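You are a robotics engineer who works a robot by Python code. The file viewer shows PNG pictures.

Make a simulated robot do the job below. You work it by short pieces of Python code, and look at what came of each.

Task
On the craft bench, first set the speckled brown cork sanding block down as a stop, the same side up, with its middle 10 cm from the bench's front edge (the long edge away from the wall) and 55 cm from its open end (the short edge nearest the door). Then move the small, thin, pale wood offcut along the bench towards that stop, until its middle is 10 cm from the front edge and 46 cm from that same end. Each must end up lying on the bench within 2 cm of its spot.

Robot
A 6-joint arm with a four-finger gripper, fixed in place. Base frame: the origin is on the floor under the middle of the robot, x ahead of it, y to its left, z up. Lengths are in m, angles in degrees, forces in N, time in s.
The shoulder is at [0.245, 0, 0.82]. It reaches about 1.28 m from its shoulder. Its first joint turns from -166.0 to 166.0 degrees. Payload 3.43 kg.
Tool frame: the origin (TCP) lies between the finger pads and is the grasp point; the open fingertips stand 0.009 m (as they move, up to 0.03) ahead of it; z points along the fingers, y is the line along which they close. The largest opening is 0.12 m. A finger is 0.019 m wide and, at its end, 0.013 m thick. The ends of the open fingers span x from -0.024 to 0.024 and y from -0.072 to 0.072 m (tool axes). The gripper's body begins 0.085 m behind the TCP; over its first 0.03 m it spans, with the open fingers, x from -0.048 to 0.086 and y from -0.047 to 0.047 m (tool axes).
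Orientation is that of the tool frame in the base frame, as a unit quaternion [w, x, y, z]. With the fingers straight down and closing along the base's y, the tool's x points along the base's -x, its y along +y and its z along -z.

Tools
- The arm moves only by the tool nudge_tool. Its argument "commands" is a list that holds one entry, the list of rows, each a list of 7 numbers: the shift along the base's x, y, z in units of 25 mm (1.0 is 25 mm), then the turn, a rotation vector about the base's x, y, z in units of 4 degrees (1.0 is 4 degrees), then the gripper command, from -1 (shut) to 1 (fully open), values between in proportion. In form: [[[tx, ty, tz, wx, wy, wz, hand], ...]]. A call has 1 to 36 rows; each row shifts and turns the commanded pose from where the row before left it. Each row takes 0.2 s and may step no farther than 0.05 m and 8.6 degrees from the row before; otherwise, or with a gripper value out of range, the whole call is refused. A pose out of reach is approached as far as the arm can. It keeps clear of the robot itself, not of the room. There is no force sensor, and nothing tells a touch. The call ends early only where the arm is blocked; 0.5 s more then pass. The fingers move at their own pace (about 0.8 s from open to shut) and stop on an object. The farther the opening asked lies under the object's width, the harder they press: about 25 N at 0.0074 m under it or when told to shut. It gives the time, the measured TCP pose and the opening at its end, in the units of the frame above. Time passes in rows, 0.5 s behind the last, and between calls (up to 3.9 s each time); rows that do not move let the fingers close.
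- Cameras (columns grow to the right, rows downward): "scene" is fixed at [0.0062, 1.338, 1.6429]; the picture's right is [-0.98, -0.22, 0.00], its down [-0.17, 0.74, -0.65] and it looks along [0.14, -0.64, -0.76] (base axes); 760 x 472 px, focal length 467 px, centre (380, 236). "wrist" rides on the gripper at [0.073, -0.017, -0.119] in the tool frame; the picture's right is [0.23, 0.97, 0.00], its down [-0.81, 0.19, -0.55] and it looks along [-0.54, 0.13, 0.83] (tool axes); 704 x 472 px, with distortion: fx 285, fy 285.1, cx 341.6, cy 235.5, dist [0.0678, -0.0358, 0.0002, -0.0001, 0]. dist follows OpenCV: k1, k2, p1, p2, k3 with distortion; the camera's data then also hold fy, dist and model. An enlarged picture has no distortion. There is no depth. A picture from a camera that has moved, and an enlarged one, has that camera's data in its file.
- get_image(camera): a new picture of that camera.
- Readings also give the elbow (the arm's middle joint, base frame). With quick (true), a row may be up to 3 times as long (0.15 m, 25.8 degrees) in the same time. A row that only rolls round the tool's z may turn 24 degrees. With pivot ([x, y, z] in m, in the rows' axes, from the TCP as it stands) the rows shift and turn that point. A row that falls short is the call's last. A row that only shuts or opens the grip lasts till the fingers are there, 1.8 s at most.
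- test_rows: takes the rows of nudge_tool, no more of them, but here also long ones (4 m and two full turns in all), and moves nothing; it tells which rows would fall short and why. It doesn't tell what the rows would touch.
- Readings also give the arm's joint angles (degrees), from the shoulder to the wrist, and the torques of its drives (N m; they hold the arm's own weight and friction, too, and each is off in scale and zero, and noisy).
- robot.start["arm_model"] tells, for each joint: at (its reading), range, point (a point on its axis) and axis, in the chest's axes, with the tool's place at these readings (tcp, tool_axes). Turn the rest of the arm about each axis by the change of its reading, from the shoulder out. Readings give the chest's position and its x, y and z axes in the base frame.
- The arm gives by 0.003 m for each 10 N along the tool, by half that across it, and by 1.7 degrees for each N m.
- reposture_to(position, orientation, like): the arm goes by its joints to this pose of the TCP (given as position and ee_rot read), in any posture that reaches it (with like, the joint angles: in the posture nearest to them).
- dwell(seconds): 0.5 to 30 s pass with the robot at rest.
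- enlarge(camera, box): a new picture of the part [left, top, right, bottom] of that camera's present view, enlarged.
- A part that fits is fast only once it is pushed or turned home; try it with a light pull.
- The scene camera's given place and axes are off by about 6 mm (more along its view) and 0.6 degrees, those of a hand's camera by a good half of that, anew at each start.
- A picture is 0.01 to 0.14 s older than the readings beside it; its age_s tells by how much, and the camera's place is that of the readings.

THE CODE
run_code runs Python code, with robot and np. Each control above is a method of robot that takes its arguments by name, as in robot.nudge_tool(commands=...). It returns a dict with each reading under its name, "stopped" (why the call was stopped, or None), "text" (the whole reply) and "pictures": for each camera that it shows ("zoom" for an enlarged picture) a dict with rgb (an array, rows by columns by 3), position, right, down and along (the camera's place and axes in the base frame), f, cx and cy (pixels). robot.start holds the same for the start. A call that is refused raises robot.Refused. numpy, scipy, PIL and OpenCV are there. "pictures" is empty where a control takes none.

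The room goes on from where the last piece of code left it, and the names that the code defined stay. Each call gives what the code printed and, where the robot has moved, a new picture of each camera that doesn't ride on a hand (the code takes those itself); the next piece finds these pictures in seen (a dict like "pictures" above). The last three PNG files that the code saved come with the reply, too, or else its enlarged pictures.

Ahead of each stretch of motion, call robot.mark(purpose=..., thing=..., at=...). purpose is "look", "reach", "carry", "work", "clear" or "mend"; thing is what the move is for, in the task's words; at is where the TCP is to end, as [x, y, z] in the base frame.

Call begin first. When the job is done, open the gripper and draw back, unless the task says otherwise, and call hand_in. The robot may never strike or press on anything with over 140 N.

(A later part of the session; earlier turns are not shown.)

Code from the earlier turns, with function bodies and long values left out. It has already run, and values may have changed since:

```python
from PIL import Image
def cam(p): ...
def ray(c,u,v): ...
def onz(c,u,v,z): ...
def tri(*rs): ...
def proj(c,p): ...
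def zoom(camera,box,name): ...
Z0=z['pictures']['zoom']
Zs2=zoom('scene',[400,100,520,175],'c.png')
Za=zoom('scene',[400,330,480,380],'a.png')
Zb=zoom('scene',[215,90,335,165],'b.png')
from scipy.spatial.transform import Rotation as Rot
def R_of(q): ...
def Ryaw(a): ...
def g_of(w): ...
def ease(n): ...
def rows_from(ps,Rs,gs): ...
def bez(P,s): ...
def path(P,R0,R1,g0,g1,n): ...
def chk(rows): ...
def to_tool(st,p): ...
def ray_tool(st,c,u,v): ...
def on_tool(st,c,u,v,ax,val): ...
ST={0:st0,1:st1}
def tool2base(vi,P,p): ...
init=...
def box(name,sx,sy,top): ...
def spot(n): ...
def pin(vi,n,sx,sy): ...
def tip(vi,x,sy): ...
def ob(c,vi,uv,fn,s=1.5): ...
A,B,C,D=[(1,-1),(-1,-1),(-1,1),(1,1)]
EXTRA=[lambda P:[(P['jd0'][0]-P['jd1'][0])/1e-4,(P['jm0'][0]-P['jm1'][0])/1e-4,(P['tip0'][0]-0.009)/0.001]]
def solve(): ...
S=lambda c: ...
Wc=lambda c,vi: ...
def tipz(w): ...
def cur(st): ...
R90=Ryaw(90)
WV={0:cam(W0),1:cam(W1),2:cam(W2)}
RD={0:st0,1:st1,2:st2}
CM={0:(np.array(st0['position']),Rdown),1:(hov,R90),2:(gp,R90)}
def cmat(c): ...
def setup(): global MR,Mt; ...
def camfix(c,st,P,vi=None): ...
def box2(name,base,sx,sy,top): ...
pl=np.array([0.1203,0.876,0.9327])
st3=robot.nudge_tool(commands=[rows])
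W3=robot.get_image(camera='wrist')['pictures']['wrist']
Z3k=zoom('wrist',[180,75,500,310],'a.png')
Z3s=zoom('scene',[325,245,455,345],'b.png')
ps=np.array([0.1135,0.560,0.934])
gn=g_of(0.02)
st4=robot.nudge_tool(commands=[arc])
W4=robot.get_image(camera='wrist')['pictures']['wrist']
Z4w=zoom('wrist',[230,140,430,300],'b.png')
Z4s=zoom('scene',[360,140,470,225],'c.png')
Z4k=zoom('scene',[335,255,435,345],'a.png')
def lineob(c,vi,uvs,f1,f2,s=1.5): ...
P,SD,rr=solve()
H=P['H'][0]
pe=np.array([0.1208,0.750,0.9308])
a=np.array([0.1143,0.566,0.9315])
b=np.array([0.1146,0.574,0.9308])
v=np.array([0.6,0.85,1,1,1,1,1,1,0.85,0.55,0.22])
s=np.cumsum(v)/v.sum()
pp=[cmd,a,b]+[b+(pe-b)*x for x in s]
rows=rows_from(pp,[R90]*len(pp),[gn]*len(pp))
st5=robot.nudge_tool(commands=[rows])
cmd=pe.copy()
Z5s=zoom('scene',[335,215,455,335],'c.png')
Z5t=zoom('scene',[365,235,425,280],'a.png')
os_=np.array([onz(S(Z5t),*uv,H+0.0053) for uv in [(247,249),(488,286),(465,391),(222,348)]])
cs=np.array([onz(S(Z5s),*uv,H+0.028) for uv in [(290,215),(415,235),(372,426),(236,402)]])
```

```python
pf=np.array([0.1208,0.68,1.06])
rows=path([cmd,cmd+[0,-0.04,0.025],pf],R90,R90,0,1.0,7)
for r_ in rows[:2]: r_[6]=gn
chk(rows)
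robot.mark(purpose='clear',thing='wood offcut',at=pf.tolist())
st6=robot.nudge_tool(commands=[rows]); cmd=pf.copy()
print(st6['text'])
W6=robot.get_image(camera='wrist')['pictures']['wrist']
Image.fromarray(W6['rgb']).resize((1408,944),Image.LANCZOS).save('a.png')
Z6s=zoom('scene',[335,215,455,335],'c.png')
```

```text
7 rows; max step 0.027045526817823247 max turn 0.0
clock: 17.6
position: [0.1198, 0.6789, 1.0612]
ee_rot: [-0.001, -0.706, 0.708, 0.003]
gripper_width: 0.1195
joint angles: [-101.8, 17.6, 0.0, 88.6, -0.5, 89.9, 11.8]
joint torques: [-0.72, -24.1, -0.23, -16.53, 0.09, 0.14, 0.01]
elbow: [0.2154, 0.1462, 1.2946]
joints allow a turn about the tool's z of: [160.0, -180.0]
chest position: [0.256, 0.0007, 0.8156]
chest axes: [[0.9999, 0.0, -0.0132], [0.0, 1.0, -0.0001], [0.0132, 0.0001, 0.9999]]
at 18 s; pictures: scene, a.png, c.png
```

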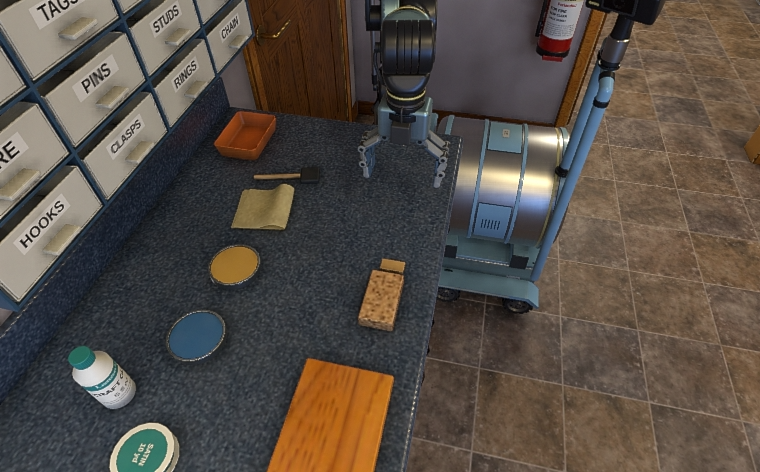

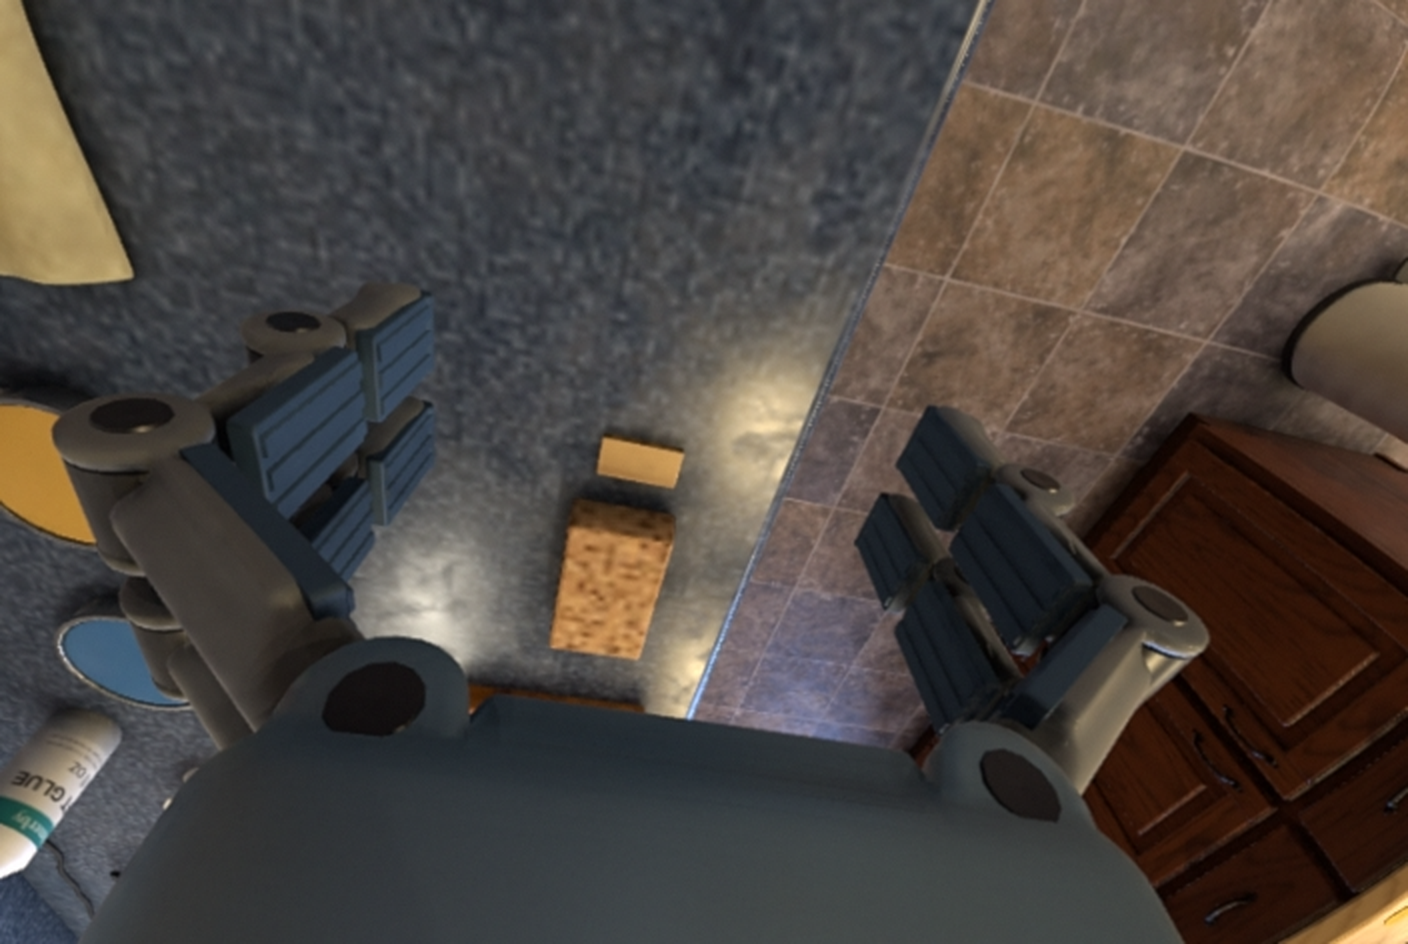

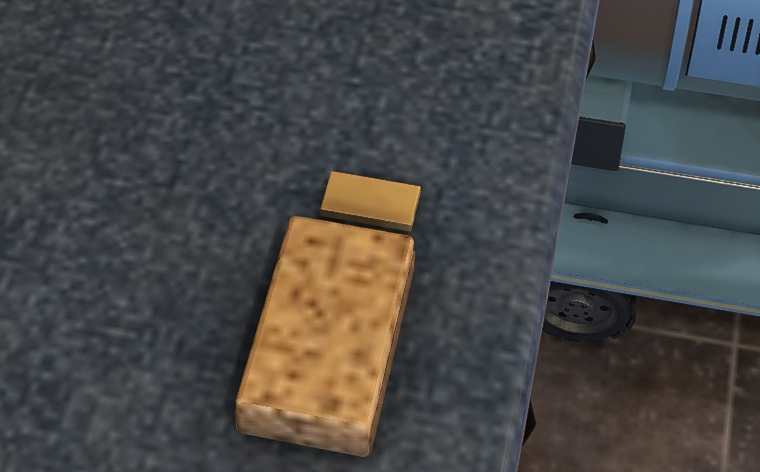

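Request:
hand_in()

```text
Handed in.
```

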